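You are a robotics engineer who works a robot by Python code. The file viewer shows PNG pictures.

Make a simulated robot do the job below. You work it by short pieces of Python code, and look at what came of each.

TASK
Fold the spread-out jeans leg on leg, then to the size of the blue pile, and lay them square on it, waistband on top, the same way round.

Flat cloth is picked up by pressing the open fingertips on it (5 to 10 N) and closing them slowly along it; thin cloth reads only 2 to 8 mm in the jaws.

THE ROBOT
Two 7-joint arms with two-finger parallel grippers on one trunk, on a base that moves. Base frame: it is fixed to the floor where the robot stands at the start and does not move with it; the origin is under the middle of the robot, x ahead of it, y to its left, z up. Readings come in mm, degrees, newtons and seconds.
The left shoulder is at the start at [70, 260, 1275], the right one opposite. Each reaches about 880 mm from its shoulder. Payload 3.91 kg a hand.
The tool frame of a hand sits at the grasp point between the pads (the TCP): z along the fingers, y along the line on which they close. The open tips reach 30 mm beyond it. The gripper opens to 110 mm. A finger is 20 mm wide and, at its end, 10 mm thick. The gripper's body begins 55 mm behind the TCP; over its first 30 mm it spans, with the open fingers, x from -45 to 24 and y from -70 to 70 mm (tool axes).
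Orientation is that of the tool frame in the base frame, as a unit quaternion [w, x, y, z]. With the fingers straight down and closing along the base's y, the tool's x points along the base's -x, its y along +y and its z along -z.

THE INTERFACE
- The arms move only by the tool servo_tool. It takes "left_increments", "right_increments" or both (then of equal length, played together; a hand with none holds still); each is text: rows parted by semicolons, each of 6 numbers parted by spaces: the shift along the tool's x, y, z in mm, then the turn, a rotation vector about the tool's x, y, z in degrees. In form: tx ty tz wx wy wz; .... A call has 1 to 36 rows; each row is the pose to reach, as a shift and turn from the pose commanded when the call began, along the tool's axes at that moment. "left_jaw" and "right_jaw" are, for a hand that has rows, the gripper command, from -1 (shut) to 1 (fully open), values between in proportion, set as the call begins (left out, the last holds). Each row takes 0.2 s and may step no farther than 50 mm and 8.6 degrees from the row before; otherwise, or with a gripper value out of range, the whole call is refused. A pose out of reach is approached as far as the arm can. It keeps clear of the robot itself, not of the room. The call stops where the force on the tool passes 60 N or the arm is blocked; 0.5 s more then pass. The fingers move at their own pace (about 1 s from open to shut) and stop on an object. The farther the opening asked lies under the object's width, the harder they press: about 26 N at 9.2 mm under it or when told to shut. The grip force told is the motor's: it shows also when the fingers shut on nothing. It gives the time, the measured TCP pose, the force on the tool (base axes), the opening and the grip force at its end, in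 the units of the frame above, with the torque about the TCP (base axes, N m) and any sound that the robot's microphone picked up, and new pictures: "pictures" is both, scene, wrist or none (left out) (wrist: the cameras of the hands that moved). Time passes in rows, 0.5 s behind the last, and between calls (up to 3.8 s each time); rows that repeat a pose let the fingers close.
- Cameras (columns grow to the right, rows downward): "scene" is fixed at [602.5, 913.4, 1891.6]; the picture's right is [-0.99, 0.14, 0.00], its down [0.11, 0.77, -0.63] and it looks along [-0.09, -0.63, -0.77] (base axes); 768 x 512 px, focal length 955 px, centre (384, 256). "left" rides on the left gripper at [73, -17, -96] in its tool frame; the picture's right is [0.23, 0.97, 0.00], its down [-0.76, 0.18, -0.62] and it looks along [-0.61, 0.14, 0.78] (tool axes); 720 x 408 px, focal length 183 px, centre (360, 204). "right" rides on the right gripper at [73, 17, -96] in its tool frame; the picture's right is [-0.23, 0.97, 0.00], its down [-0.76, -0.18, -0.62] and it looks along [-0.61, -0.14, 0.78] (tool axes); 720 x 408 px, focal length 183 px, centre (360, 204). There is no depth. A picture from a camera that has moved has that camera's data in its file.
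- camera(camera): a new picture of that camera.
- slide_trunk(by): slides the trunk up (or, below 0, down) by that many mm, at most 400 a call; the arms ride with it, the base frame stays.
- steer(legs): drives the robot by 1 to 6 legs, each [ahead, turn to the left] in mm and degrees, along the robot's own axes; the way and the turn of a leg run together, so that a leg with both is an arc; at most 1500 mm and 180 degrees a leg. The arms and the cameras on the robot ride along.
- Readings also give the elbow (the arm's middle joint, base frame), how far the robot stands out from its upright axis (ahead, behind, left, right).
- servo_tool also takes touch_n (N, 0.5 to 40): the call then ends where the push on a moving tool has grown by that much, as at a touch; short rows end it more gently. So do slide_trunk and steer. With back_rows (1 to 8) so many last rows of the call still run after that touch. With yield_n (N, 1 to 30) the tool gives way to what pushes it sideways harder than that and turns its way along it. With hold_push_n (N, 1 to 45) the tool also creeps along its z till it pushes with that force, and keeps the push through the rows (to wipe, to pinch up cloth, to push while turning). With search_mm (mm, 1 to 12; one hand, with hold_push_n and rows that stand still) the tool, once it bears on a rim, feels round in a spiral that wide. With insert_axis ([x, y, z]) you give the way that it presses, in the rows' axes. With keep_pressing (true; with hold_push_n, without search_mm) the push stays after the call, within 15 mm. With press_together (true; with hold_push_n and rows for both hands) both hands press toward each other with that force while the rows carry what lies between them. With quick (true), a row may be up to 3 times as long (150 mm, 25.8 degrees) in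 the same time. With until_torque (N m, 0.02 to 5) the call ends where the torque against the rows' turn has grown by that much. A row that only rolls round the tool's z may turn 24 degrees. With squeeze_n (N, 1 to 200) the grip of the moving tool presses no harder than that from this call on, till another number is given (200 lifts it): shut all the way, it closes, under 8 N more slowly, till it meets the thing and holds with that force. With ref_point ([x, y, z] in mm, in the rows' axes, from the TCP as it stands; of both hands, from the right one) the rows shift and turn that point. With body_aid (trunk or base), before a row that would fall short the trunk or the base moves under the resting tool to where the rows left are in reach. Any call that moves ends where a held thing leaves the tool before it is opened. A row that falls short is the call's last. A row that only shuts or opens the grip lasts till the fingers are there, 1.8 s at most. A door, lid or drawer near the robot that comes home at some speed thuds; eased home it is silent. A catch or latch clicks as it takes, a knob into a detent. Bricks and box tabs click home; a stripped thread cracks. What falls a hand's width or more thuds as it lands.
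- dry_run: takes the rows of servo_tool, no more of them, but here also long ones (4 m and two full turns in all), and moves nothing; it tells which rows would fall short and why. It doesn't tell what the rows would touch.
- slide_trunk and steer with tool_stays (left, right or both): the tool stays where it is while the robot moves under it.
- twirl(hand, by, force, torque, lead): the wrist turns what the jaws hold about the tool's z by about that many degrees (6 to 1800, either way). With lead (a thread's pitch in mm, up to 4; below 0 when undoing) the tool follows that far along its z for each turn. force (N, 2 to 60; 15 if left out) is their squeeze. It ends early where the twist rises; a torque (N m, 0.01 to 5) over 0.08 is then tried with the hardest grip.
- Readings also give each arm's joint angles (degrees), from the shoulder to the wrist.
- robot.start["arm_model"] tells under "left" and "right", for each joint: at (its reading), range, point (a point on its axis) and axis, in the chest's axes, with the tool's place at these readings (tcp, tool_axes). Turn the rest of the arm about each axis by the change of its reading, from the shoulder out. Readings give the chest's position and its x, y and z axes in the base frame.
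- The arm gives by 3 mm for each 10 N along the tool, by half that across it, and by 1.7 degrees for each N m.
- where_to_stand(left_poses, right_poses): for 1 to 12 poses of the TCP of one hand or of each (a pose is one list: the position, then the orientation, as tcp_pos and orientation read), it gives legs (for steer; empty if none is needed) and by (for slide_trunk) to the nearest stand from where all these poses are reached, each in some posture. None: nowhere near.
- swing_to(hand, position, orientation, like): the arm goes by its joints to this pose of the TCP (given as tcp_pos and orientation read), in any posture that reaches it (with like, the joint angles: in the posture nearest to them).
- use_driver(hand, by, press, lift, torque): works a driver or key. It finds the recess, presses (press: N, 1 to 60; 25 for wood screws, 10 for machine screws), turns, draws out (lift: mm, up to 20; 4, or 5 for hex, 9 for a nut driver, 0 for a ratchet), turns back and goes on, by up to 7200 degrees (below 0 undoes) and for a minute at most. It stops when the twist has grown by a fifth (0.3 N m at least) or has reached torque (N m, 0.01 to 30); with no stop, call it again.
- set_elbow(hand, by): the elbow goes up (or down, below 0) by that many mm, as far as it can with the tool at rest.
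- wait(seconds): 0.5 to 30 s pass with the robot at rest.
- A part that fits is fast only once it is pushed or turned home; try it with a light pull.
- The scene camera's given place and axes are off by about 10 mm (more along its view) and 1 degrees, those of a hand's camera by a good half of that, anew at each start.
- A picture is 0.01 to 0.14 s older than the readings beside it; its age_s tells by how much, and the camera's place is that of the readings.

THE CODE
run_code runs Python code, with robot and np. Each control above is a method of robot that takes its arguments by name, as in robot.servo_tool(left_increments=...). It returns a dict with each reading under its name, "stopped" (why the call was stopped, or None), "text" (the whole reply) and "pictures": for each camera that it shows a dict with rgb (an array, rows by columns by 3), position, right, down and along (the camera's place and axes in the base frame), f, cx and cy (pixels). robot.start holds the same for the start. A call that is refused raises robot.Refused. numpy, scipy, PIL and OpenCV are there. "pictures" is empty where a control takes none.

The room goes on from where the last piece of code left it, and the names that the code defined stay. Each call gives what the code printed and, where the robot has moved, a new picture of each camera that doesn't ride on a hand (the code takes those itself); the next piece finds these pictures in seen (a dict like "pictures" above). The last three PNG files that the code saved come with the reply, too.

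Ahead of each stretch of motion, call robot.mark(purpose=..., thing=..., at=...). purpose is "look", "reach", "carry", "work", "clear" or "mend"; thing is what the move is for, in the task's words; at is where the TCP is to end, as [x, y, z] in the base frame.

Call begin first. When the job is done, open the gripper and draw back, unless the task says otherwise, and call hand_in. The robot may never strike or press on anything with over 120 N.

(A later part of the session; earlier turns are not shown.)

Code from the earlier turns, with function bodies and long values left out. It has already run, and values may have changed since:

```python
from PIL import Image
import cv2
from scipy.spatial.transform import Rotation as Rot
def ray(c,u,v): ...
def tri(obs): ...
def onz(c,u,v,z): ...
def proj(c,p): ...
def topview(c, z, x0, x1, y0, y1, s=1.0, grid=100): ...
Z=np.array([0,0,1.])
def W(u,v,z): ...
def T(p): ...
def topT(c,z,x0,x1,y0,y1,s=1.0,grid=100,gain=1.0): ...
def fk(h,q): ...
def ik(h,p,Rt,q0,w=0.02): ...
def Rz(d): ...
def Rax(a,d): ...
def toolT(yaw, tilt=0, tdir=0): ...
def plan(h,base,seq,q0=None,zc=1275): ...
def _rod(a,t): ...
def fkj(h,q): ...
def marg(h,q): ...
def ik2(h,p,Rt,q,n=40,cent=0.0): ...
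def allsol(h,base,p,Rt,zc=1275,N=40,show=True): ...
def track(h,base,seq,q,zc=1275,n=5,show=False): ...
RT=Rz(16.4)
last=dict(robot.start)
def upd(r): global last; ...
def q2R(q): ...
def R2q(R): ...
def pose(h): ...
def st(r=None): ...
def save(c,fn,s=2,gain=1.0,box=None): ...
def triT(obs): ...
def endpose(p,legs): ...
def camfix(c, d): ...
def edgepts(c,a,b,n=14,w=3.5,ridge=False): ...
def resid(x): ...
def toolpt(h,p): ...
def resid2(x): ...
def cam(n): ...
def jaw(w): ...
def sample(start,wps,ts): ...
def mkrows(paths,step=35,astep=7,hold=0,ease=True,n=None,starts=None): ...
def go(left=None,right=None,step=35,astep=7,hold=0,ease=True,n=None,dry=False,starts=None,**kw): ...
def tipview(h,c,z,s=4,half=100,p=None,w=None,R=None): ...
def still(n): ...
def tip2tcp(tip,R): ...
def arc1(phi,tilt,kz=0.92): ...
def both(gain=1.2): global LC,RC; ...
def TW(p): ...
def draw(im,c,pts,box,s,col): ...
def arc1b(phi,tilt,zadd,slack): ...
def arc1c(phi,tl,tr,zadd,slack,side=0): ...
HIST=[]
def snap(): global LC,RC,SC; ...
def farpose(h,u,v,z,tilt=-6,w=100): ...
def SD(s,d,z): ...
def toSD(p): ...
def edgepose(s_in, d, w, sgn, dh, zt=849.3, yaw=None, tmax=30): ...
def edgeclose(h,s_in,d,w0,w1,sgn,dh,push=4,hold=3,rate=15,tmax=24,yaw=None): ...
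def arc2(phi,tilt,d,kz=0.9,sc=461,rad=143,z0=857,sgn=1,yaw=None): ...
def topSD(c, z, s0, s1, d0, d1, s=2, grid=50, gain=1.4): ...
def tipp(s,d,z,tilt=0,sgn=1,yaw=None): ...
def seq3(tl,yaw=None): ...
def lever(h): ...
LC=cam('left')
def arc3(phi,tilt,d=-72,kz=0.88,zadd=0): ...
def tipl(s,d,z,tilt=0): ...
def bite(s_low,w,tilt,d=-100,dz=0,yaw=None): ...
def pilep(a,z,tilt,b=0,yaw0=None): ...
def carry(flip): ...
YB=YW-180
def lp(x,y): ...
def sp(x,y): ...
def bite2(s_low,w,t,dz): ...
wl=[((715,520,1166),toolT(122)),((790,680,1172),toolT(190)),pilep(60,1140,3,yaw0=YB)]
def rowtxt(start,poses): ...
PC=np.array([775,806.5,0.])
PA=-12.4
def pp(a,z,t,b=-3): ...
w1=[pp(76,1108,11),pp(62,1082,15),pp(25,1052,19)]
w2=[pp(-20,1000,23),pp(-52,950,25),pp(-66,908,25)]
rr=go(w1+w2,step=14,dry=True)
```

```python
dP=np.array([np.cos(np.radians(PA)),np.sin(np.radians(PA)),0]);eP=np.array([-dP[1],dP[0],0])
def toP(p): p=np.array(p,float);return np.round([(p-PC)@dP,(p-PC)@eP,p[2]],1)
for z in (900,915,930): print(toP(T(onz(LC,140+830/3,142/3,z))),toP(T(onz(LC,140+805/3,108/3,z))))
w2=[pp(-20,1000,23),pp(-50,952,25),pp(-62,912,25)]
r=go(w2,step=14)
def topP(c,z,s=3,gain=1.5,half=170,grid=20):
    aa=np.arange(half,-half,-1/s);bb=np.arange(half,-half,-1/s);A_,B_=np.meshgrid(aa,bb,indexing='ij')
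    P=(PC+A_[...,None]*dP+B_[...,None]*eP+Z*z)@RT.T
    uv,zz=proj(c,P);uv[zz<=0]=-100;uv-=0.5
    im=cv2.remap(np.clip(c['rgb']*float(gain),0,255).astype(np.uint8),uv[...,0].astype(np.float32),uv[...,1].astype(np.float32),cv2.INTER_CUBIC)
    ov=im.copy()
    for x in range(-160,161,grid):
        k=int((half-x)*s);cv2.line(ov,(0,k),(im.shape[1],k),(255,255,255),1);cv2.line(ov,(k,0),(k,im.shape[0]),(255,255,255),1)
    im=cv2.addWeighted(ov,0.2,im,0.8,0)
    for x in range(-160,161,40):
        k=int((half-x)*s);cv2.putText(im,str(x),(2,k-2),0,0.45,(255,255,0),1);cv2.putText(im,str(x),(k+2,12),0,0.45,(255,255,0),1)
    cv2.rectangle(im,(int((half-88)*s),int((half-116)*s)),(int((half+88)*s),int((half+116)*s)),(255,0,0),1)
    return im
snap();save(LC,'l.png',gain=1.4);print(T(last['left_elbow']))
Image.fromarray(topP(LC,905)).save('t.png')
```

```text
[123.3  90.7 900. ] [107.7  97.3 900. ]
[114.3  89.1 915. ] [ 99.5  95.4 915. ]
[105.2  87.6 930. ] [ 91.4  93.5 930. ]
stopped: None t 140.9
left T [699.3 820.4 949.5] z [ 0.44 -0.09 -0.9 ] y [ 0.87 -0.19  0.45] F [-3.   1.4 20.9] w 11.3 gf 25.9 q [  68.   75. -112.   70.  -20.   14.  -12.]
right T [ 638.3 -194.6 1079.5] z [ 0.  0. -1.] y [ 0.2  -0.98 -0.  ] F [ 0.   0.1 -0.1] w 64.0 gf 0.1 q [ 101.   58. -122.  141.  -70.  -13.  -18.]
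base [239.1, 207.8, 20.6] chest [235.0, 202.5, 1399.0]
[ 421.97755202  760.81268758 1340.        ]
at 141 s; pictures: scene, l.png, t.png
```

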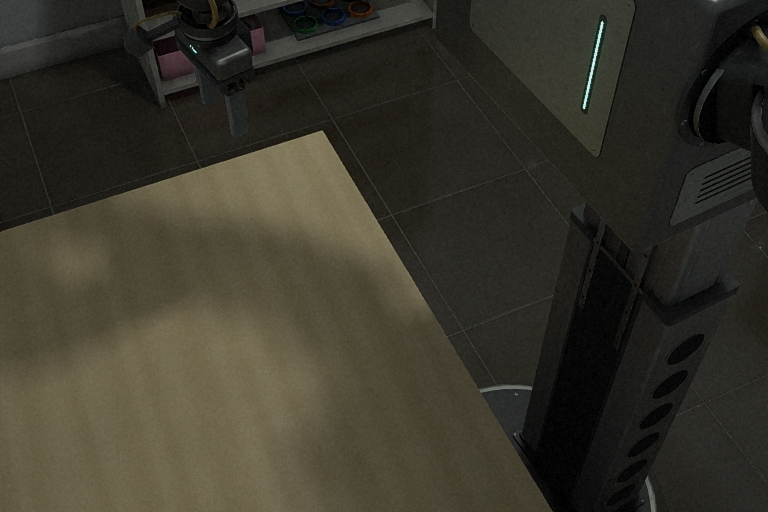

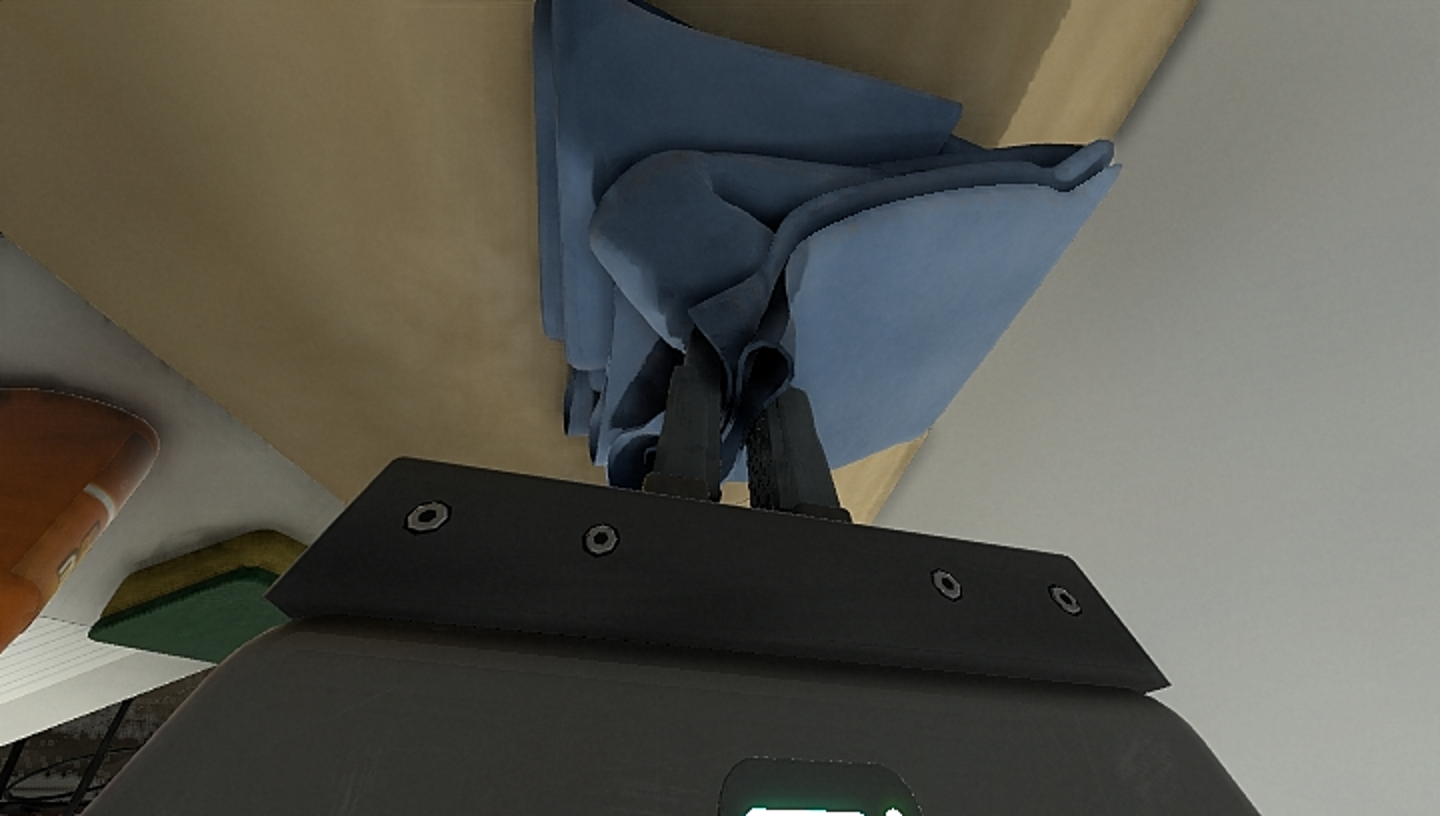

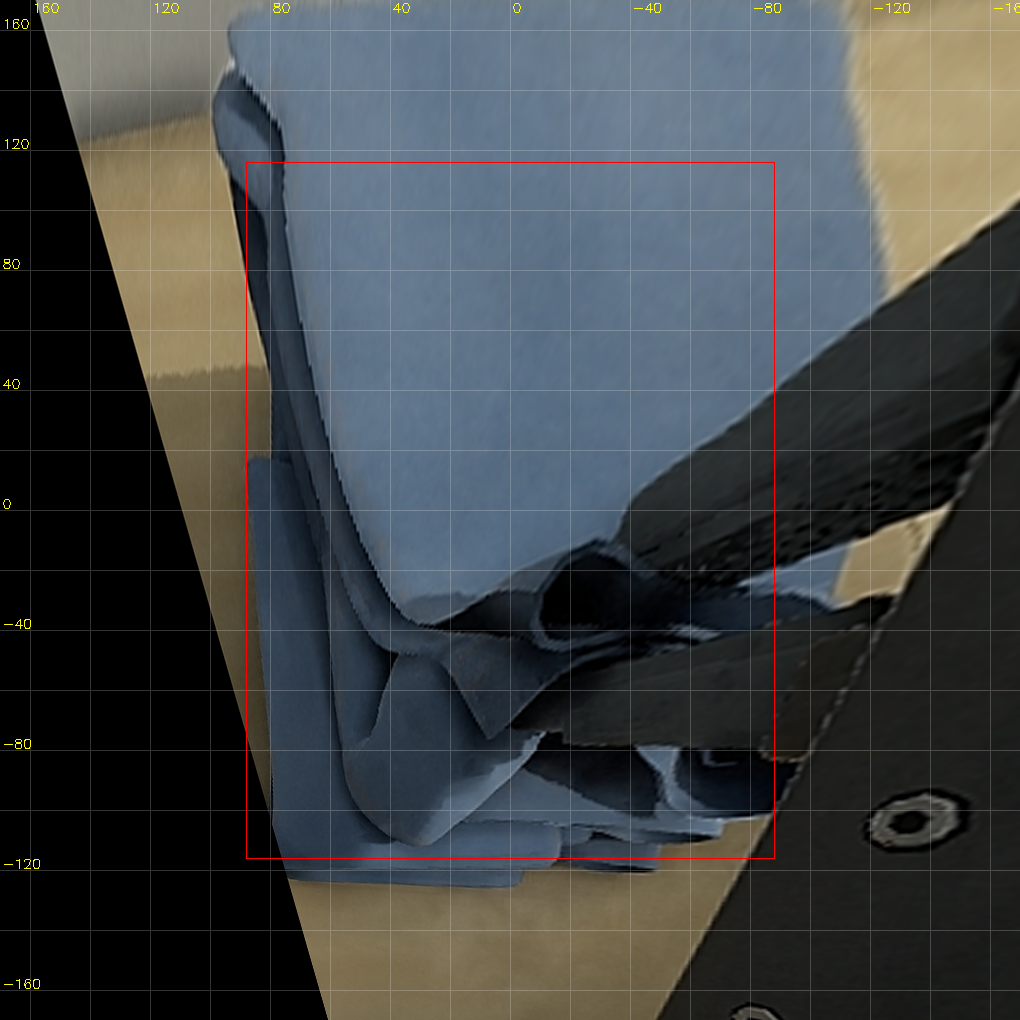

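```python
print(lever('left'),toP(pose('left')[0]+30*pose('left')[1][:,2]))
for z in (915,925,935): print(toP(T(onz(LC,560,83.5,z))),toP(T(onz(LC,467,215,z))))
p,R=pose('left')
r=upd(robot.servo_tool(left_increments=rowtxt((p,R),[(p+[0,0,8],R),(p+[0,0,16],R)])));st(r)
print(toP(pose('left')[0]+30*pose('left')[1][:,2]))
snap();save(LC,'l.png',gain=1.4);Image.fromarray(topP(LC,920)).save('t.png')
```

```text
(array([-3.02456539,  1.41138379, 20.9       ]), array([ 0.01235186, -0.34763117,  0.        ])) [-63.6  -2.3 922.6]
[134.5  90.7 915. ] [157.2 -90.  915. ]
[109.1  88.2 925. ] [129.6 -75.4 925. ]
[ 83.7  85.7 935. ] [102.  -60.9 935. ]
stopped: None t 141.7
left T [701.3 819.3 957. ] z [ 0.42 -0.09 -0.9 ] y [ 0.88 -0.2   0.43] F [0.1 0.1 4.6] w 10.3 gf 26.2 q [  70.   76. -112.   72.  -24.   14.  -12.]
right T [ 640.  -193.3 1079.7] z [ 0.  0. -1.] y [ 0.2  -0.98 -0.  ] F [ 0.1 -0.1 -0.3] w 64.0 gf 0.1 q [ 102.   58. -122.  141.  -70.  -13.  -18.]
base [239.2, 207.9, 20.6] chest [236.9, 205.5, 1398.7]
[-61.9  -3.3 929.9]
at 142 s; pictures: scene, l.png, t.png
```

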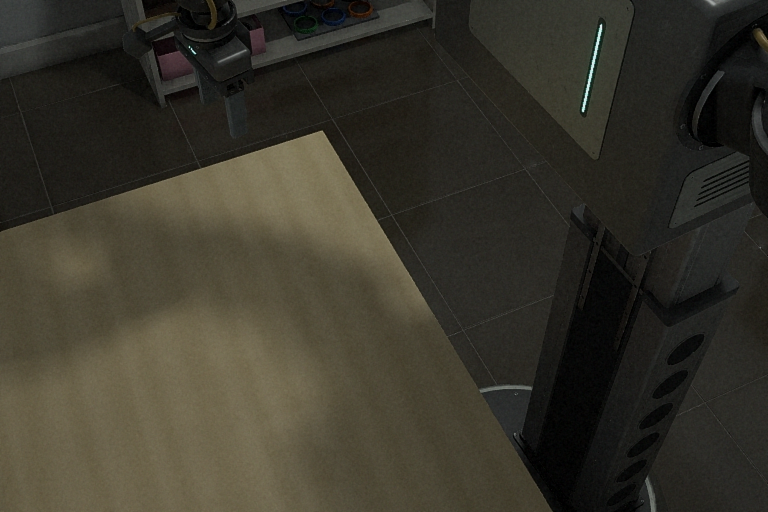

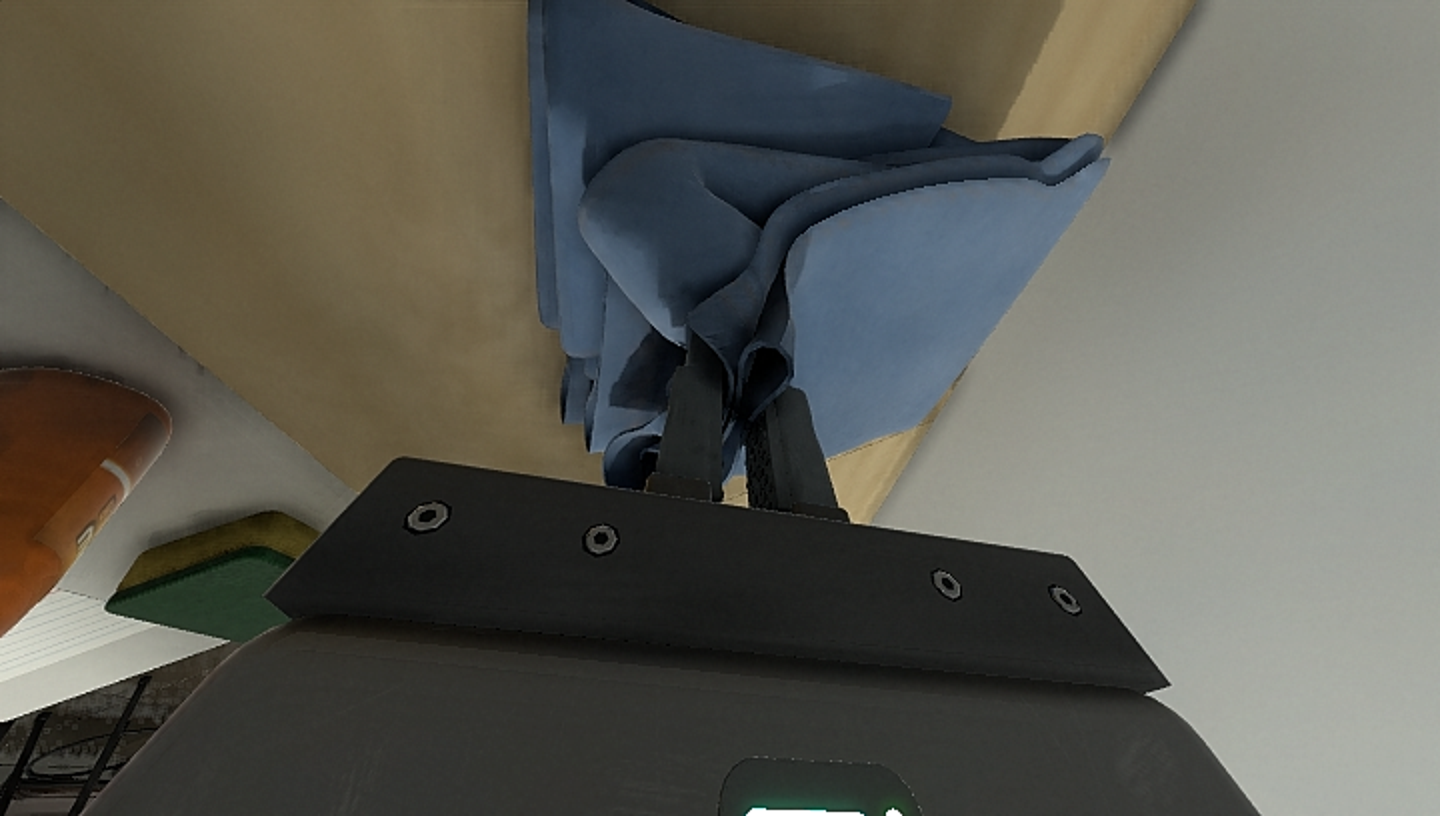

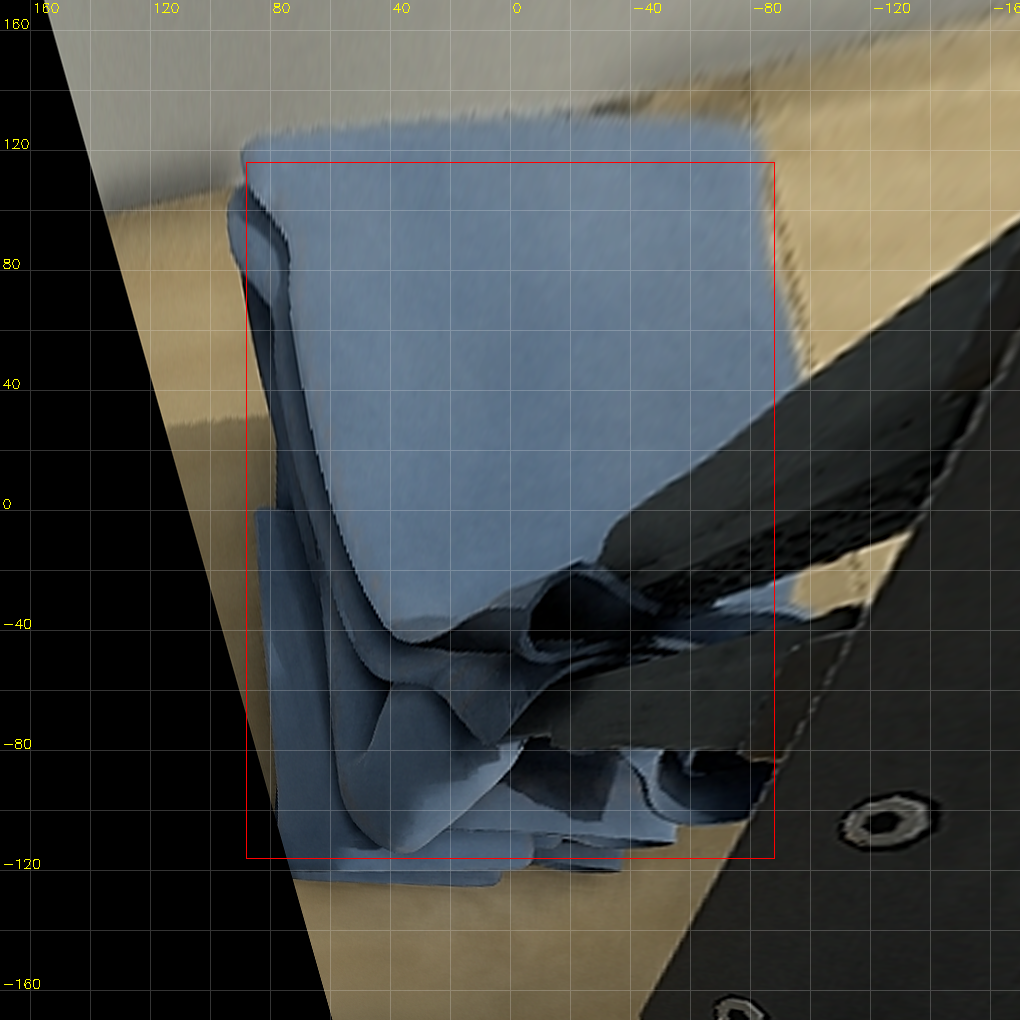

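```python
robot.mark(purpose='clear',thing='folded jeans',at=[float(x) for x in TW(pp(-88,958,14)[0])])
wl=[pp(-72,944,22),pp(-90,958,14)]
r=go(wl,n=5,left_jaw=jaw(90),squeeze_n=200);print(T(last['left_elbow']))
snap();save(LC,'l.png',gain=1.4);Image.fromarray(topP(LC,920)).save('t.png')
```

```text
stopped: None t 144.2
left T [681.3 824.5 984.6] z [ 0.23 -0.05 -0.97] y [ 0.95 -0.21  0.24] F [ 0.2  0.3 -0.4] w 90.1 gf 0.1 q [  79.   75. -113.   72.  -44.   11.  -15.]
right T [ 640.6 -192.4 1079.7] z [ 0.  0. -1.] y [ 0.2  -0.98 -0.  ] F [ 0.   0.1 -0.2] w 64.0 gf 0.1 q [ 102.   58. -122.  141.  -70.  -13.  -18.]
base [239.1, 207.8, 20.6] chest [237.2, 206.6, 1398.8]
[ 428.58046024  761.99658077 1364.        ]
at 144 s; pictures: scene, l.png, t.png
```

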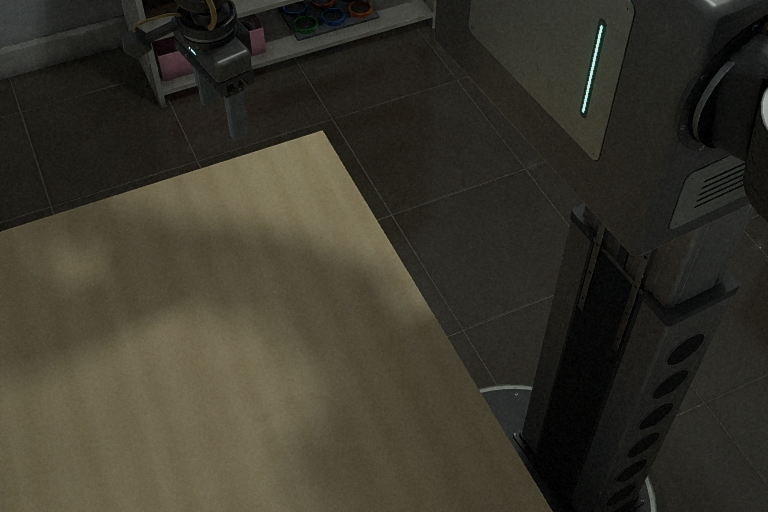

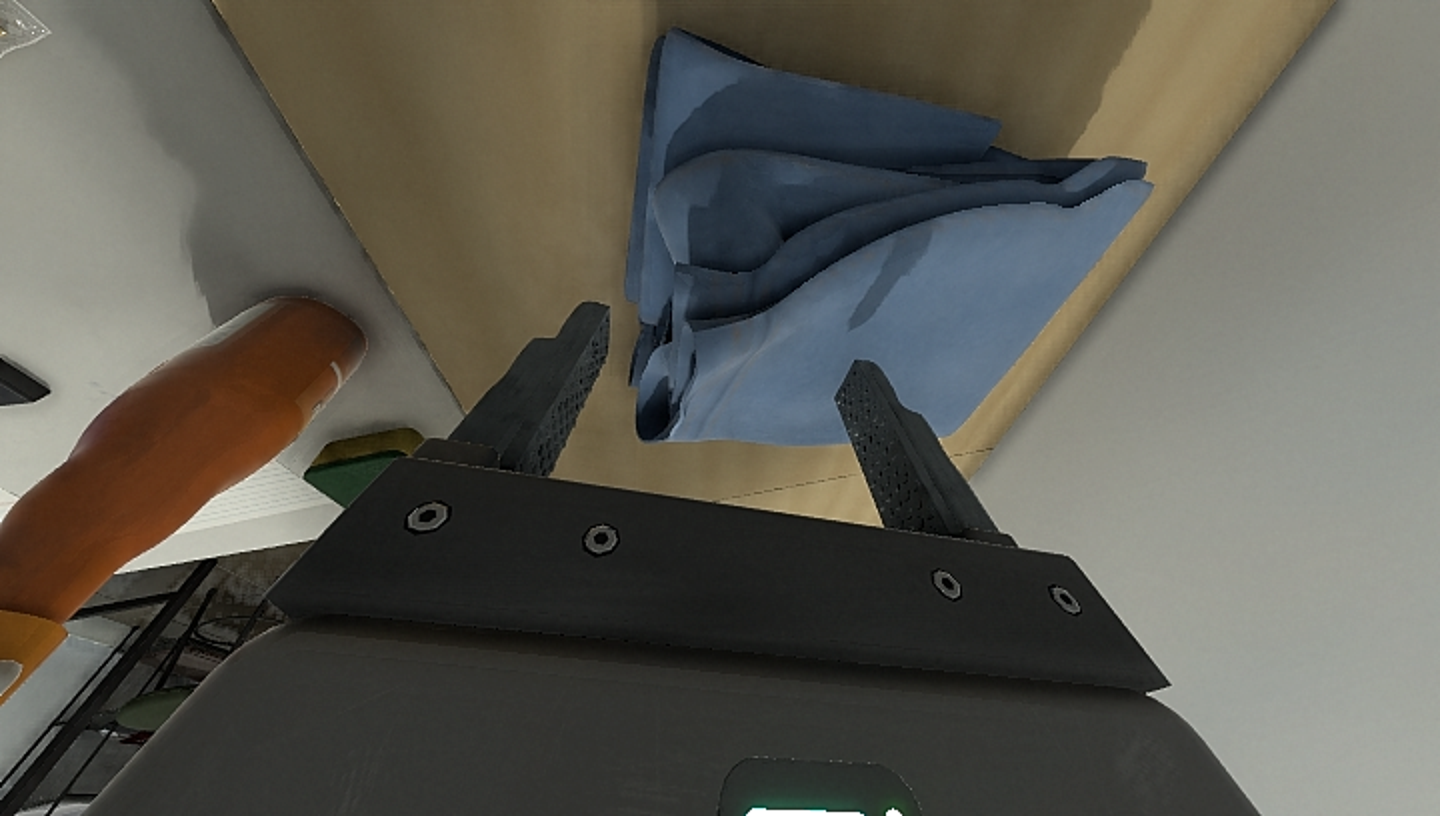

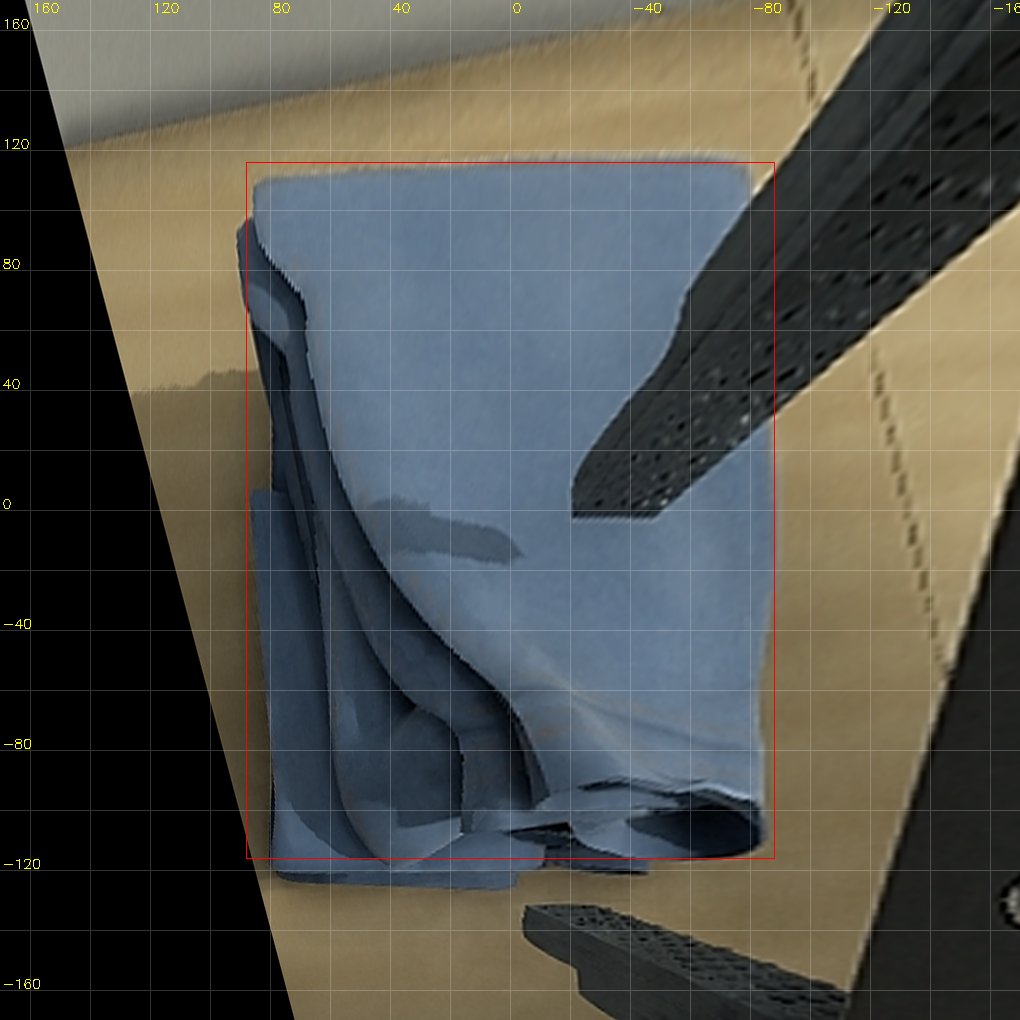

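```python
st()
snap()
save(LC,'l0.png',2,1.0)
```

```text
left T [681.3 824.5 984.6] z [ 0.23 -0.05 -0.97] y [ 0.95 -0.21  0.24] F [ 0.2  0.3 -0.4] w 90.1 gf 0.1 q [  79.   75. -113.   72.  -44.   11.  -15.]
right T [ 640.6 -192.4 1079.7] z [ 0.  0. -1.] y [ 0.2  -0.98 -0.  ] F [ 0.   0.1 -0.2] w 64.0 gf 0.1 q [ 102.   58. -122.  141.  -70.  -13.  -18.]
base [239.1, 207.8, 20.6] chest [237.2, 206.6, 1398.8]
at 144 s; pictures: l0.png
```

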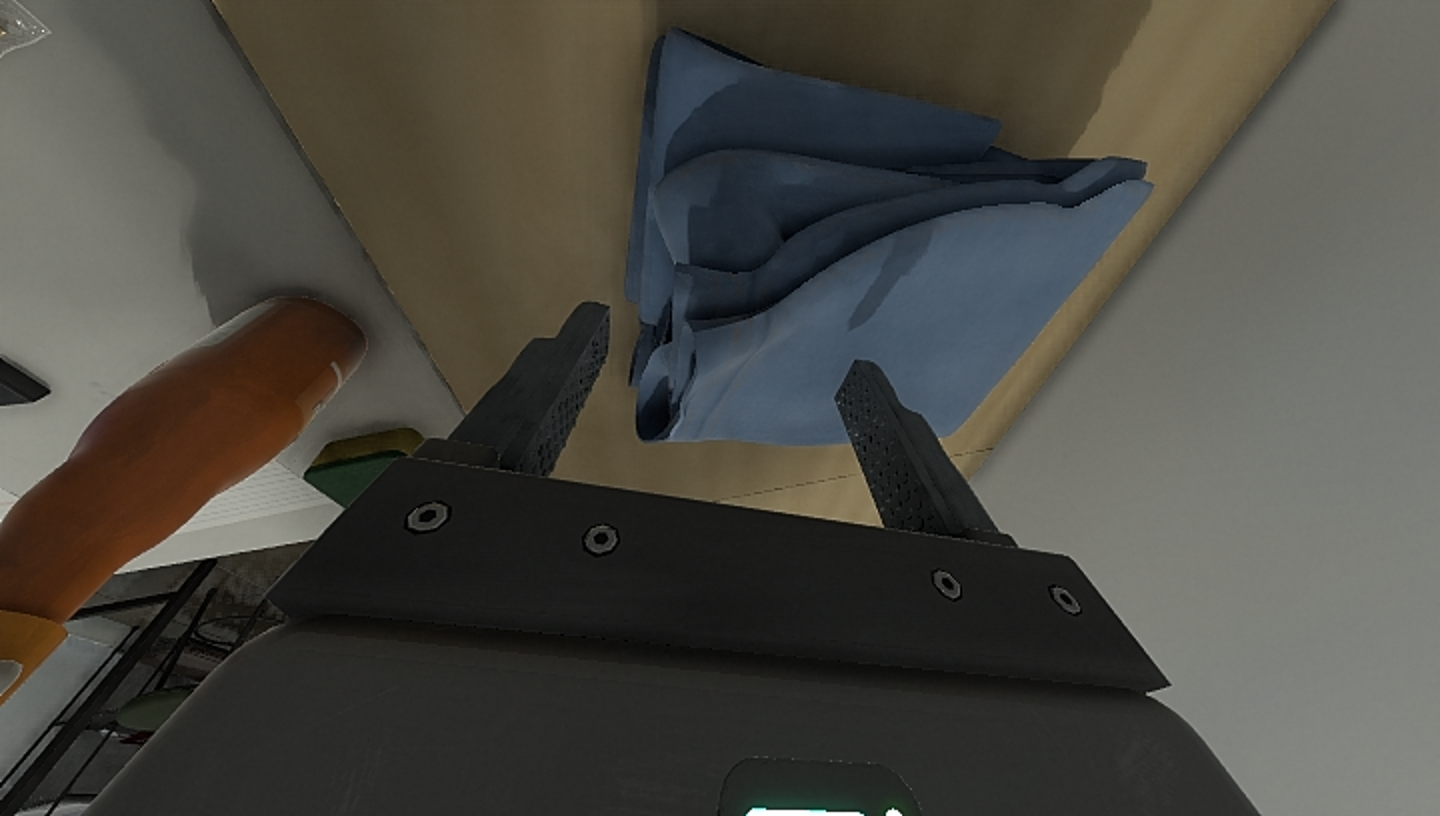

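```python
tgt=pp(-60,1090,6)
print(tgt[0])
r=go(left=[tgt],dry=True)
```

```text
[ 712.69275575  817.12748141 1119.83565686]
every row is in reach
at 144 s; pictures: scene
```

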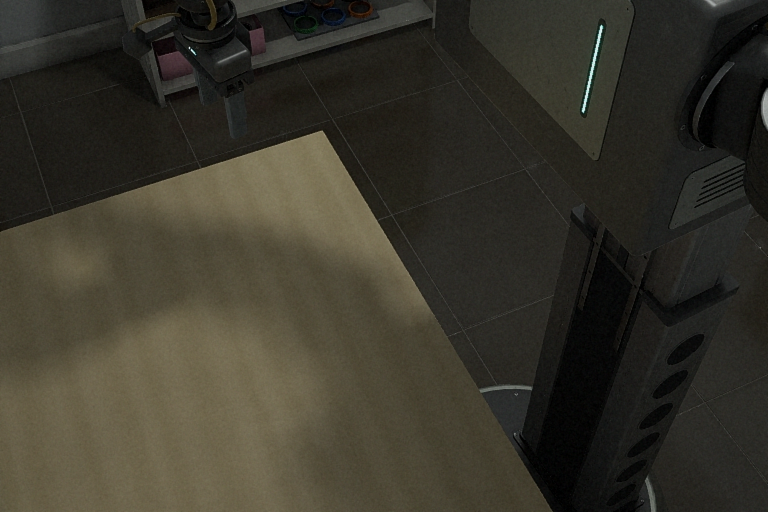

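```python
tgt=pp(-45,1070,6,b=5)
robot.mark(purpose='clear',thing='folded jeans',at=[float(x) for x in TW(tgt[0])])
r=go(left=[tgt],step=30)
i=snap()
save(LC,'l0.png',2,1.3)
Image.fromarray(topP(LC,920)).save('t0.png')
print(toP(T(LC['position'])))
```

```text
stopped: None t 145.8
left T [ 729.2  822.3 1099.9] z [ 0.1  -0.02 -0.99] y [ 0.97 -0.21  0.1 ] F [ 0.   0.1 -0.4] w 90.1 gf 0.0 q [  98.   67. -113.   64.  -71.   12.  -18.]
right T [ 640.6 -192.2 1079.7] z [ 0.  0. -1.] y [ 0.2  -0.98 -0.  ] F [ 0.1  0.1 -0.4] w 64.0 gf 0.1 q [ 101.   58. -122.  141.  -70.  -14.  -18.]
base [239.1, 207.8, 20.6] chest [237.1, 206.8, 1400.6]
[ -76.9   72.9 1186. ]
at 146 s; pictures: scene, l0.png, t0.png
```

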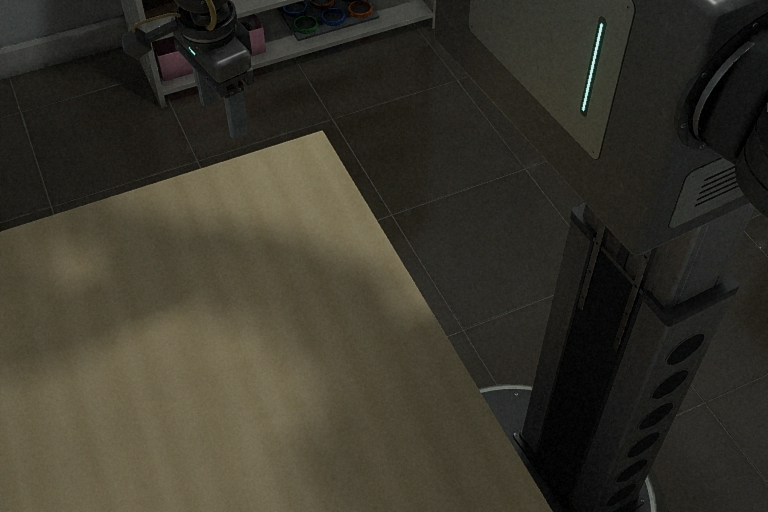

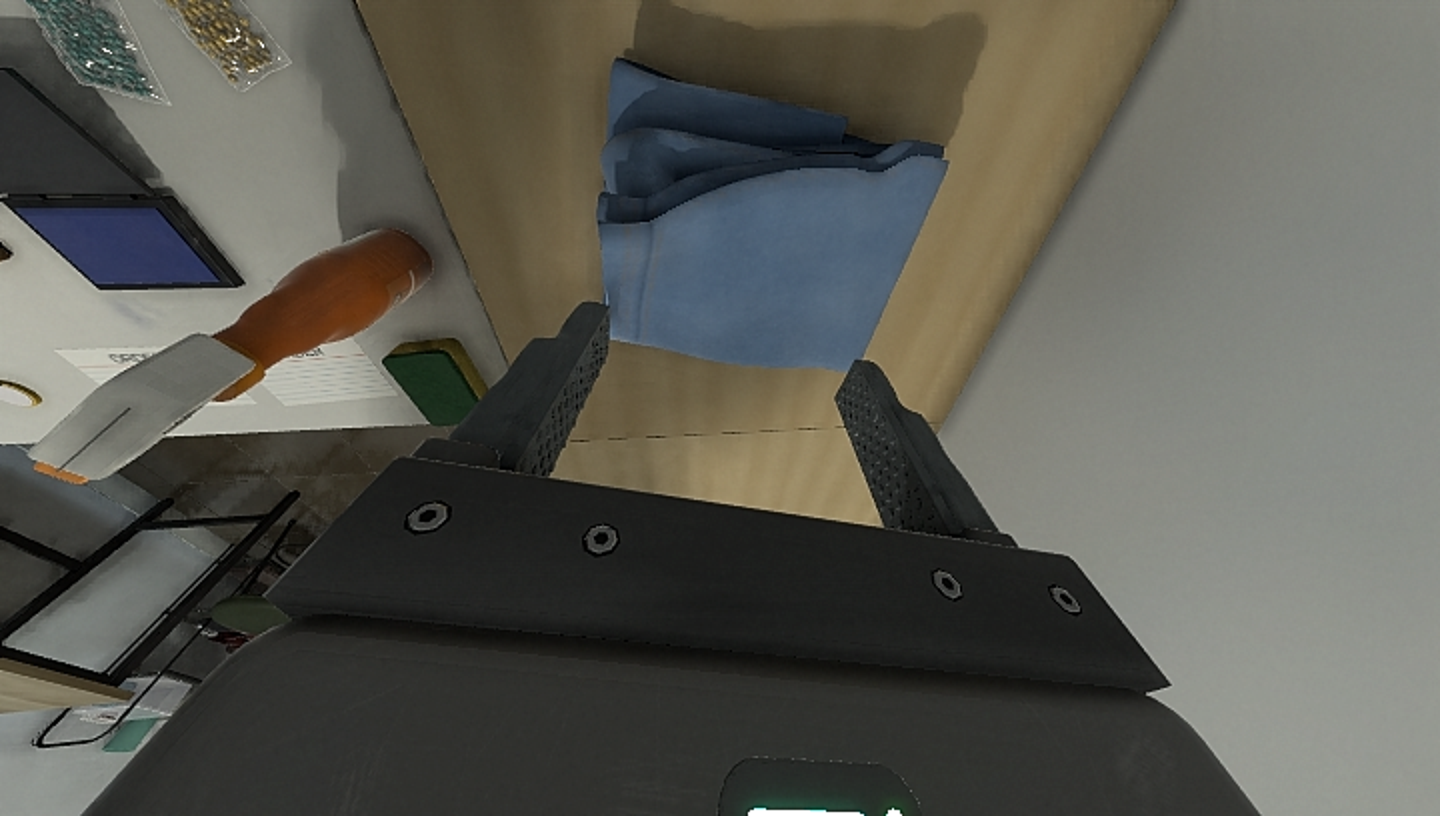

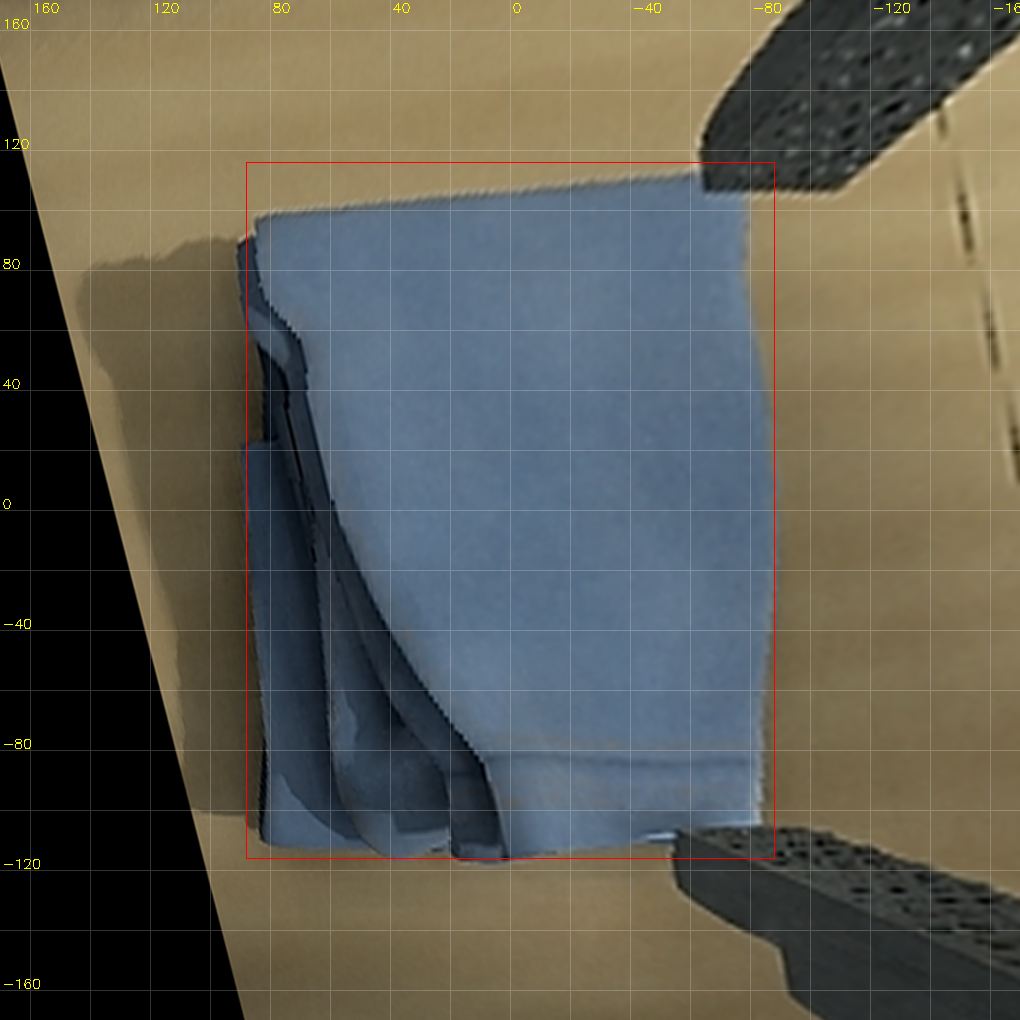

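```python
for k,h in enumerate(HIST):
    print(k,round(h['t'],1),np.round(T(h['L']['position'])), np.round(T(h['R']['position'])))
```

```text
0 37.9 [523. 438. 993.] [ 539. -243. 1004.]
1 42.6 [603. 317. 997.] [ 579. -167. 1008.]
2 45.0 [544. 316. 989.] [ 543. -167.  999.]
3 50.1 [ 755.  465. 1199.] [ 693. -181. 1026.]
4 64.3 [ 755.  465. 1199.] [ 693. -192. 1031.]
5 69.0 [ 755.  465. 1199.] [ 674.  148. 1007.]
6 70.1 [ 755.  465. 1199.] [ 677.  149. 1006.]
7 71.1 [ 755.  465. 1199.] [ 675.  161. 1006.]
8 76.6 [703. 464. 998.] [ 678. -242. 1180.]
9 83.2 [700. 460. 966.] [ 677. -242. 1180.]
10 84.9 [ 704.  422. 1057.] [ 677. -241. 1180.]
11 90.0 [ 734.   51. 1010.] [ 678. -242. 1180.]
12 92.5 [ 734.   38. 1006.] [ 678. -242. 1180.]
13 96.4 [ 540. -251. 1076.] [ 302. -409. 1180.]
14 101.7 [ 583. -126.  968.] [ 302. -410. 1180.]
15 104.2 [581. -84. 956.] [ 302. -410. 1180.]
16 107.6 [580. -62. 955.] [ 301. -410. 1180.]
17 111.0 [ 579.  -50. 1018.] [ 302. -410. 1180.]
18 114.3 [ 623.   -8. 1230.] [ 302. -410. 1180.]
19 120.7 [ 605.  307. 1230.] [ 718. -195. 1180.]
20 131.4 [ 824.  858. 1257.] [ 718. -194. 1180.]
21 136.6 [ 757.  877. 1159.] [ 718. -194. 1180.]
22 140.9 [ 658.  898. 1021.] [ 715. -197. 1180.]
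23 141.7 [ 661.  897. 1029.] [ 717. -195. 1180.]
24 144.2 [ 657.  899. 1066.] [ 718. -194. 1180.]
25 144.2 [ 657.  899. 1066.] [ 718. -194. 1180.]
26 145.8 [ 716.  894. 1186.] [ 718. -194. 1180.]
at 146 s; pictures: none, as the robot has not moved
```

```python
save(HIST[19]['S'],'a.png',2,1.5)
save(HIST[19]['L'],'b.png',2,1.3)
best=None
Image.fromarray(topP(HIST[3]['L'],890)).save('c.png')
```

```text
at 146 s; pictures: a.png, b.png, c.png
```

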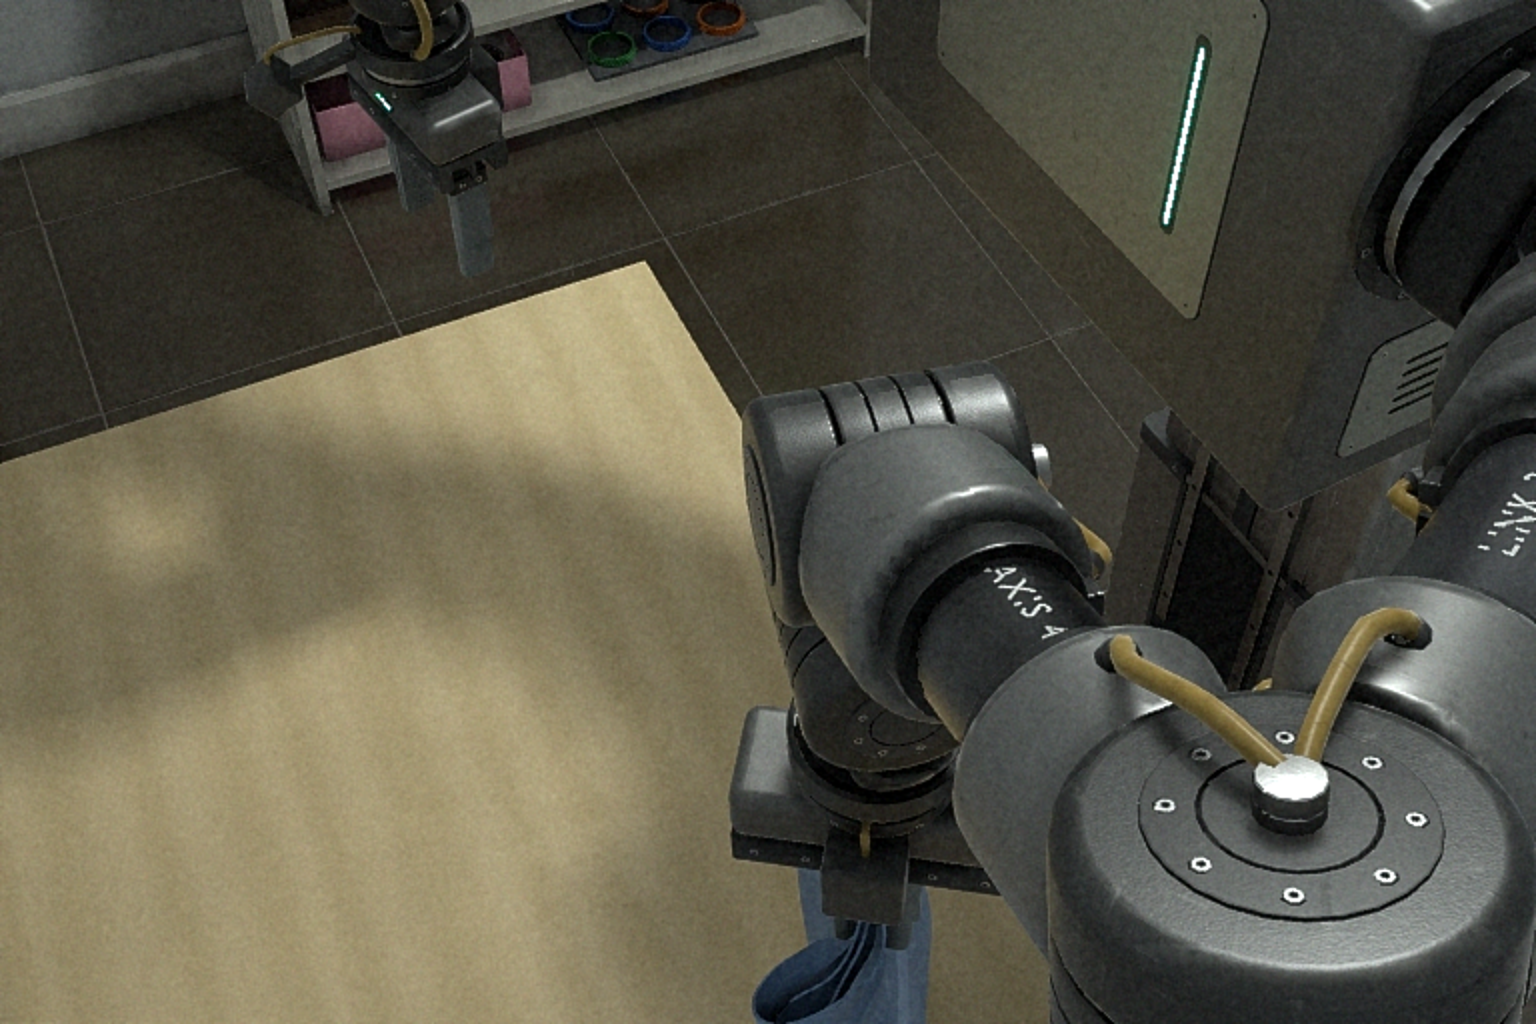

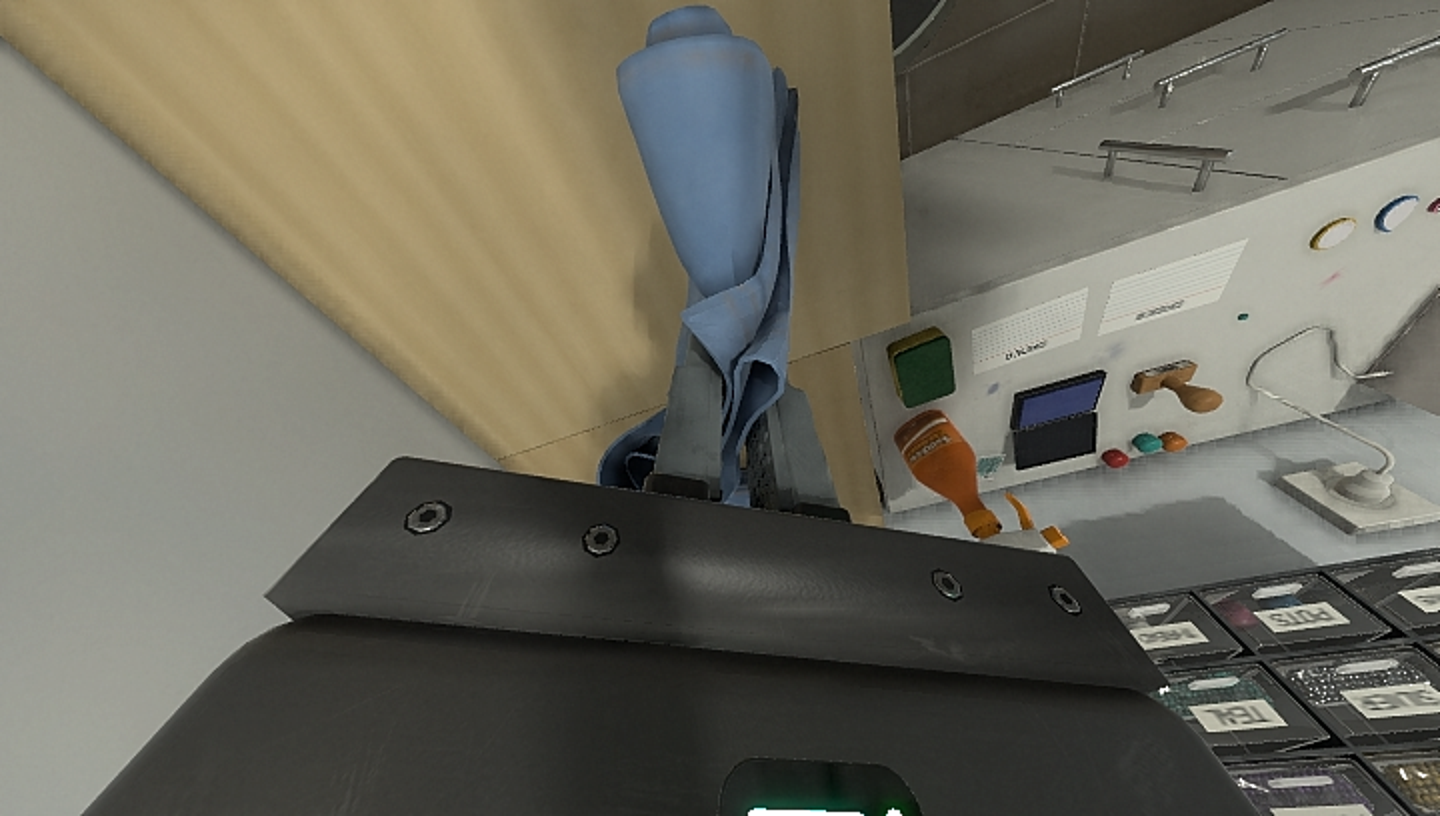

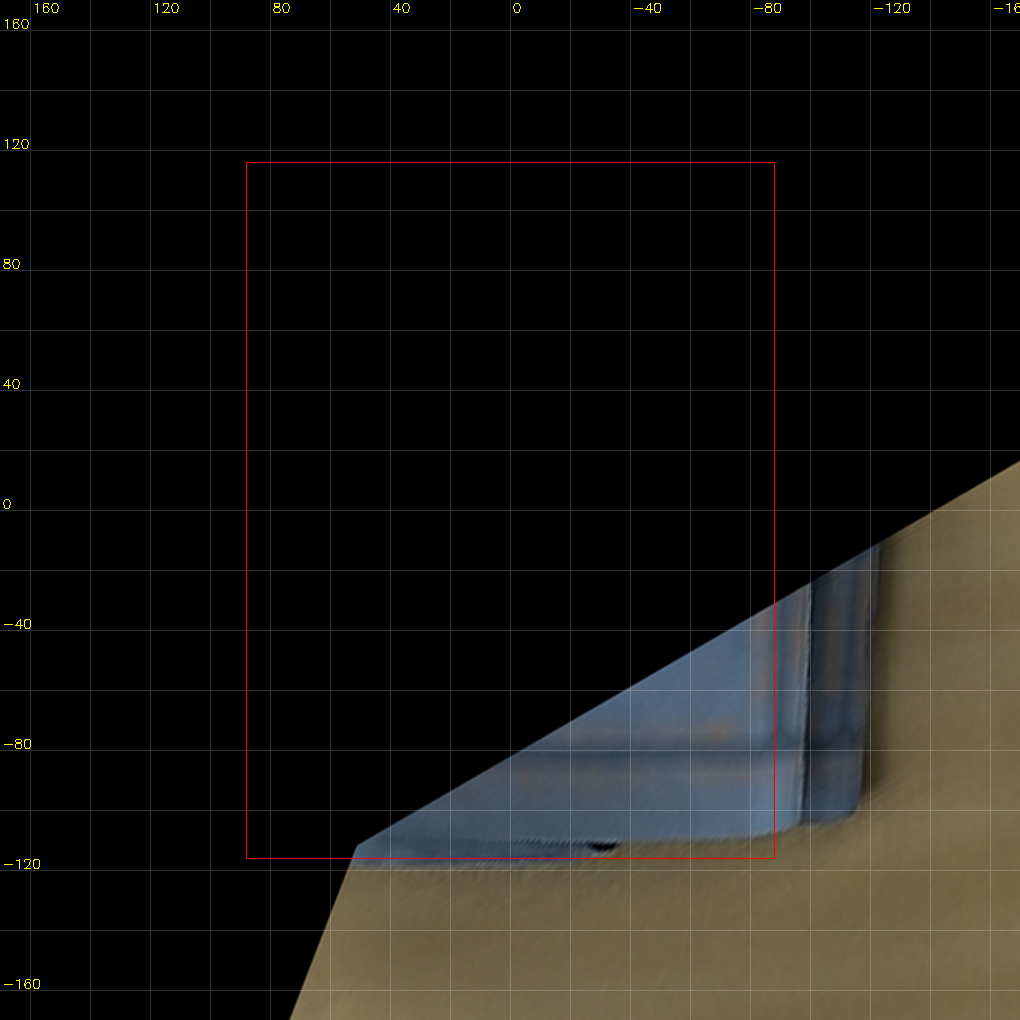

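```python
def grid2(ims,cols,fn):
    w=max(i.width for i in ims);h=max(i.height for i in ims)
    rows=(len(ims)+cols-1)//cols
    G=Image.new('RGB',(w*cols,h*rows))
    for k,i in enumerate(ims): G.paste(i,((k%cols)*w,(k//cols)*h))
    G.save(fn)
def im_(c,g=1.4): return Image.fromarray(np.clip(c['rgb']*float(g),0,255).astype(np.uint8))
grid2([im_(HIST[k]['S']) for k in (10,13,14,17)],2,'a.png')
grid2([im_(HIST[k]['L']) for k in (13,14,20,21,22,23)],2,'b.png')
Image.fromarray(topP(HIST[20]['L'],890)).save('c.png')
```

```text
at 146 s; pictures: a.png, b.png, c.png
```

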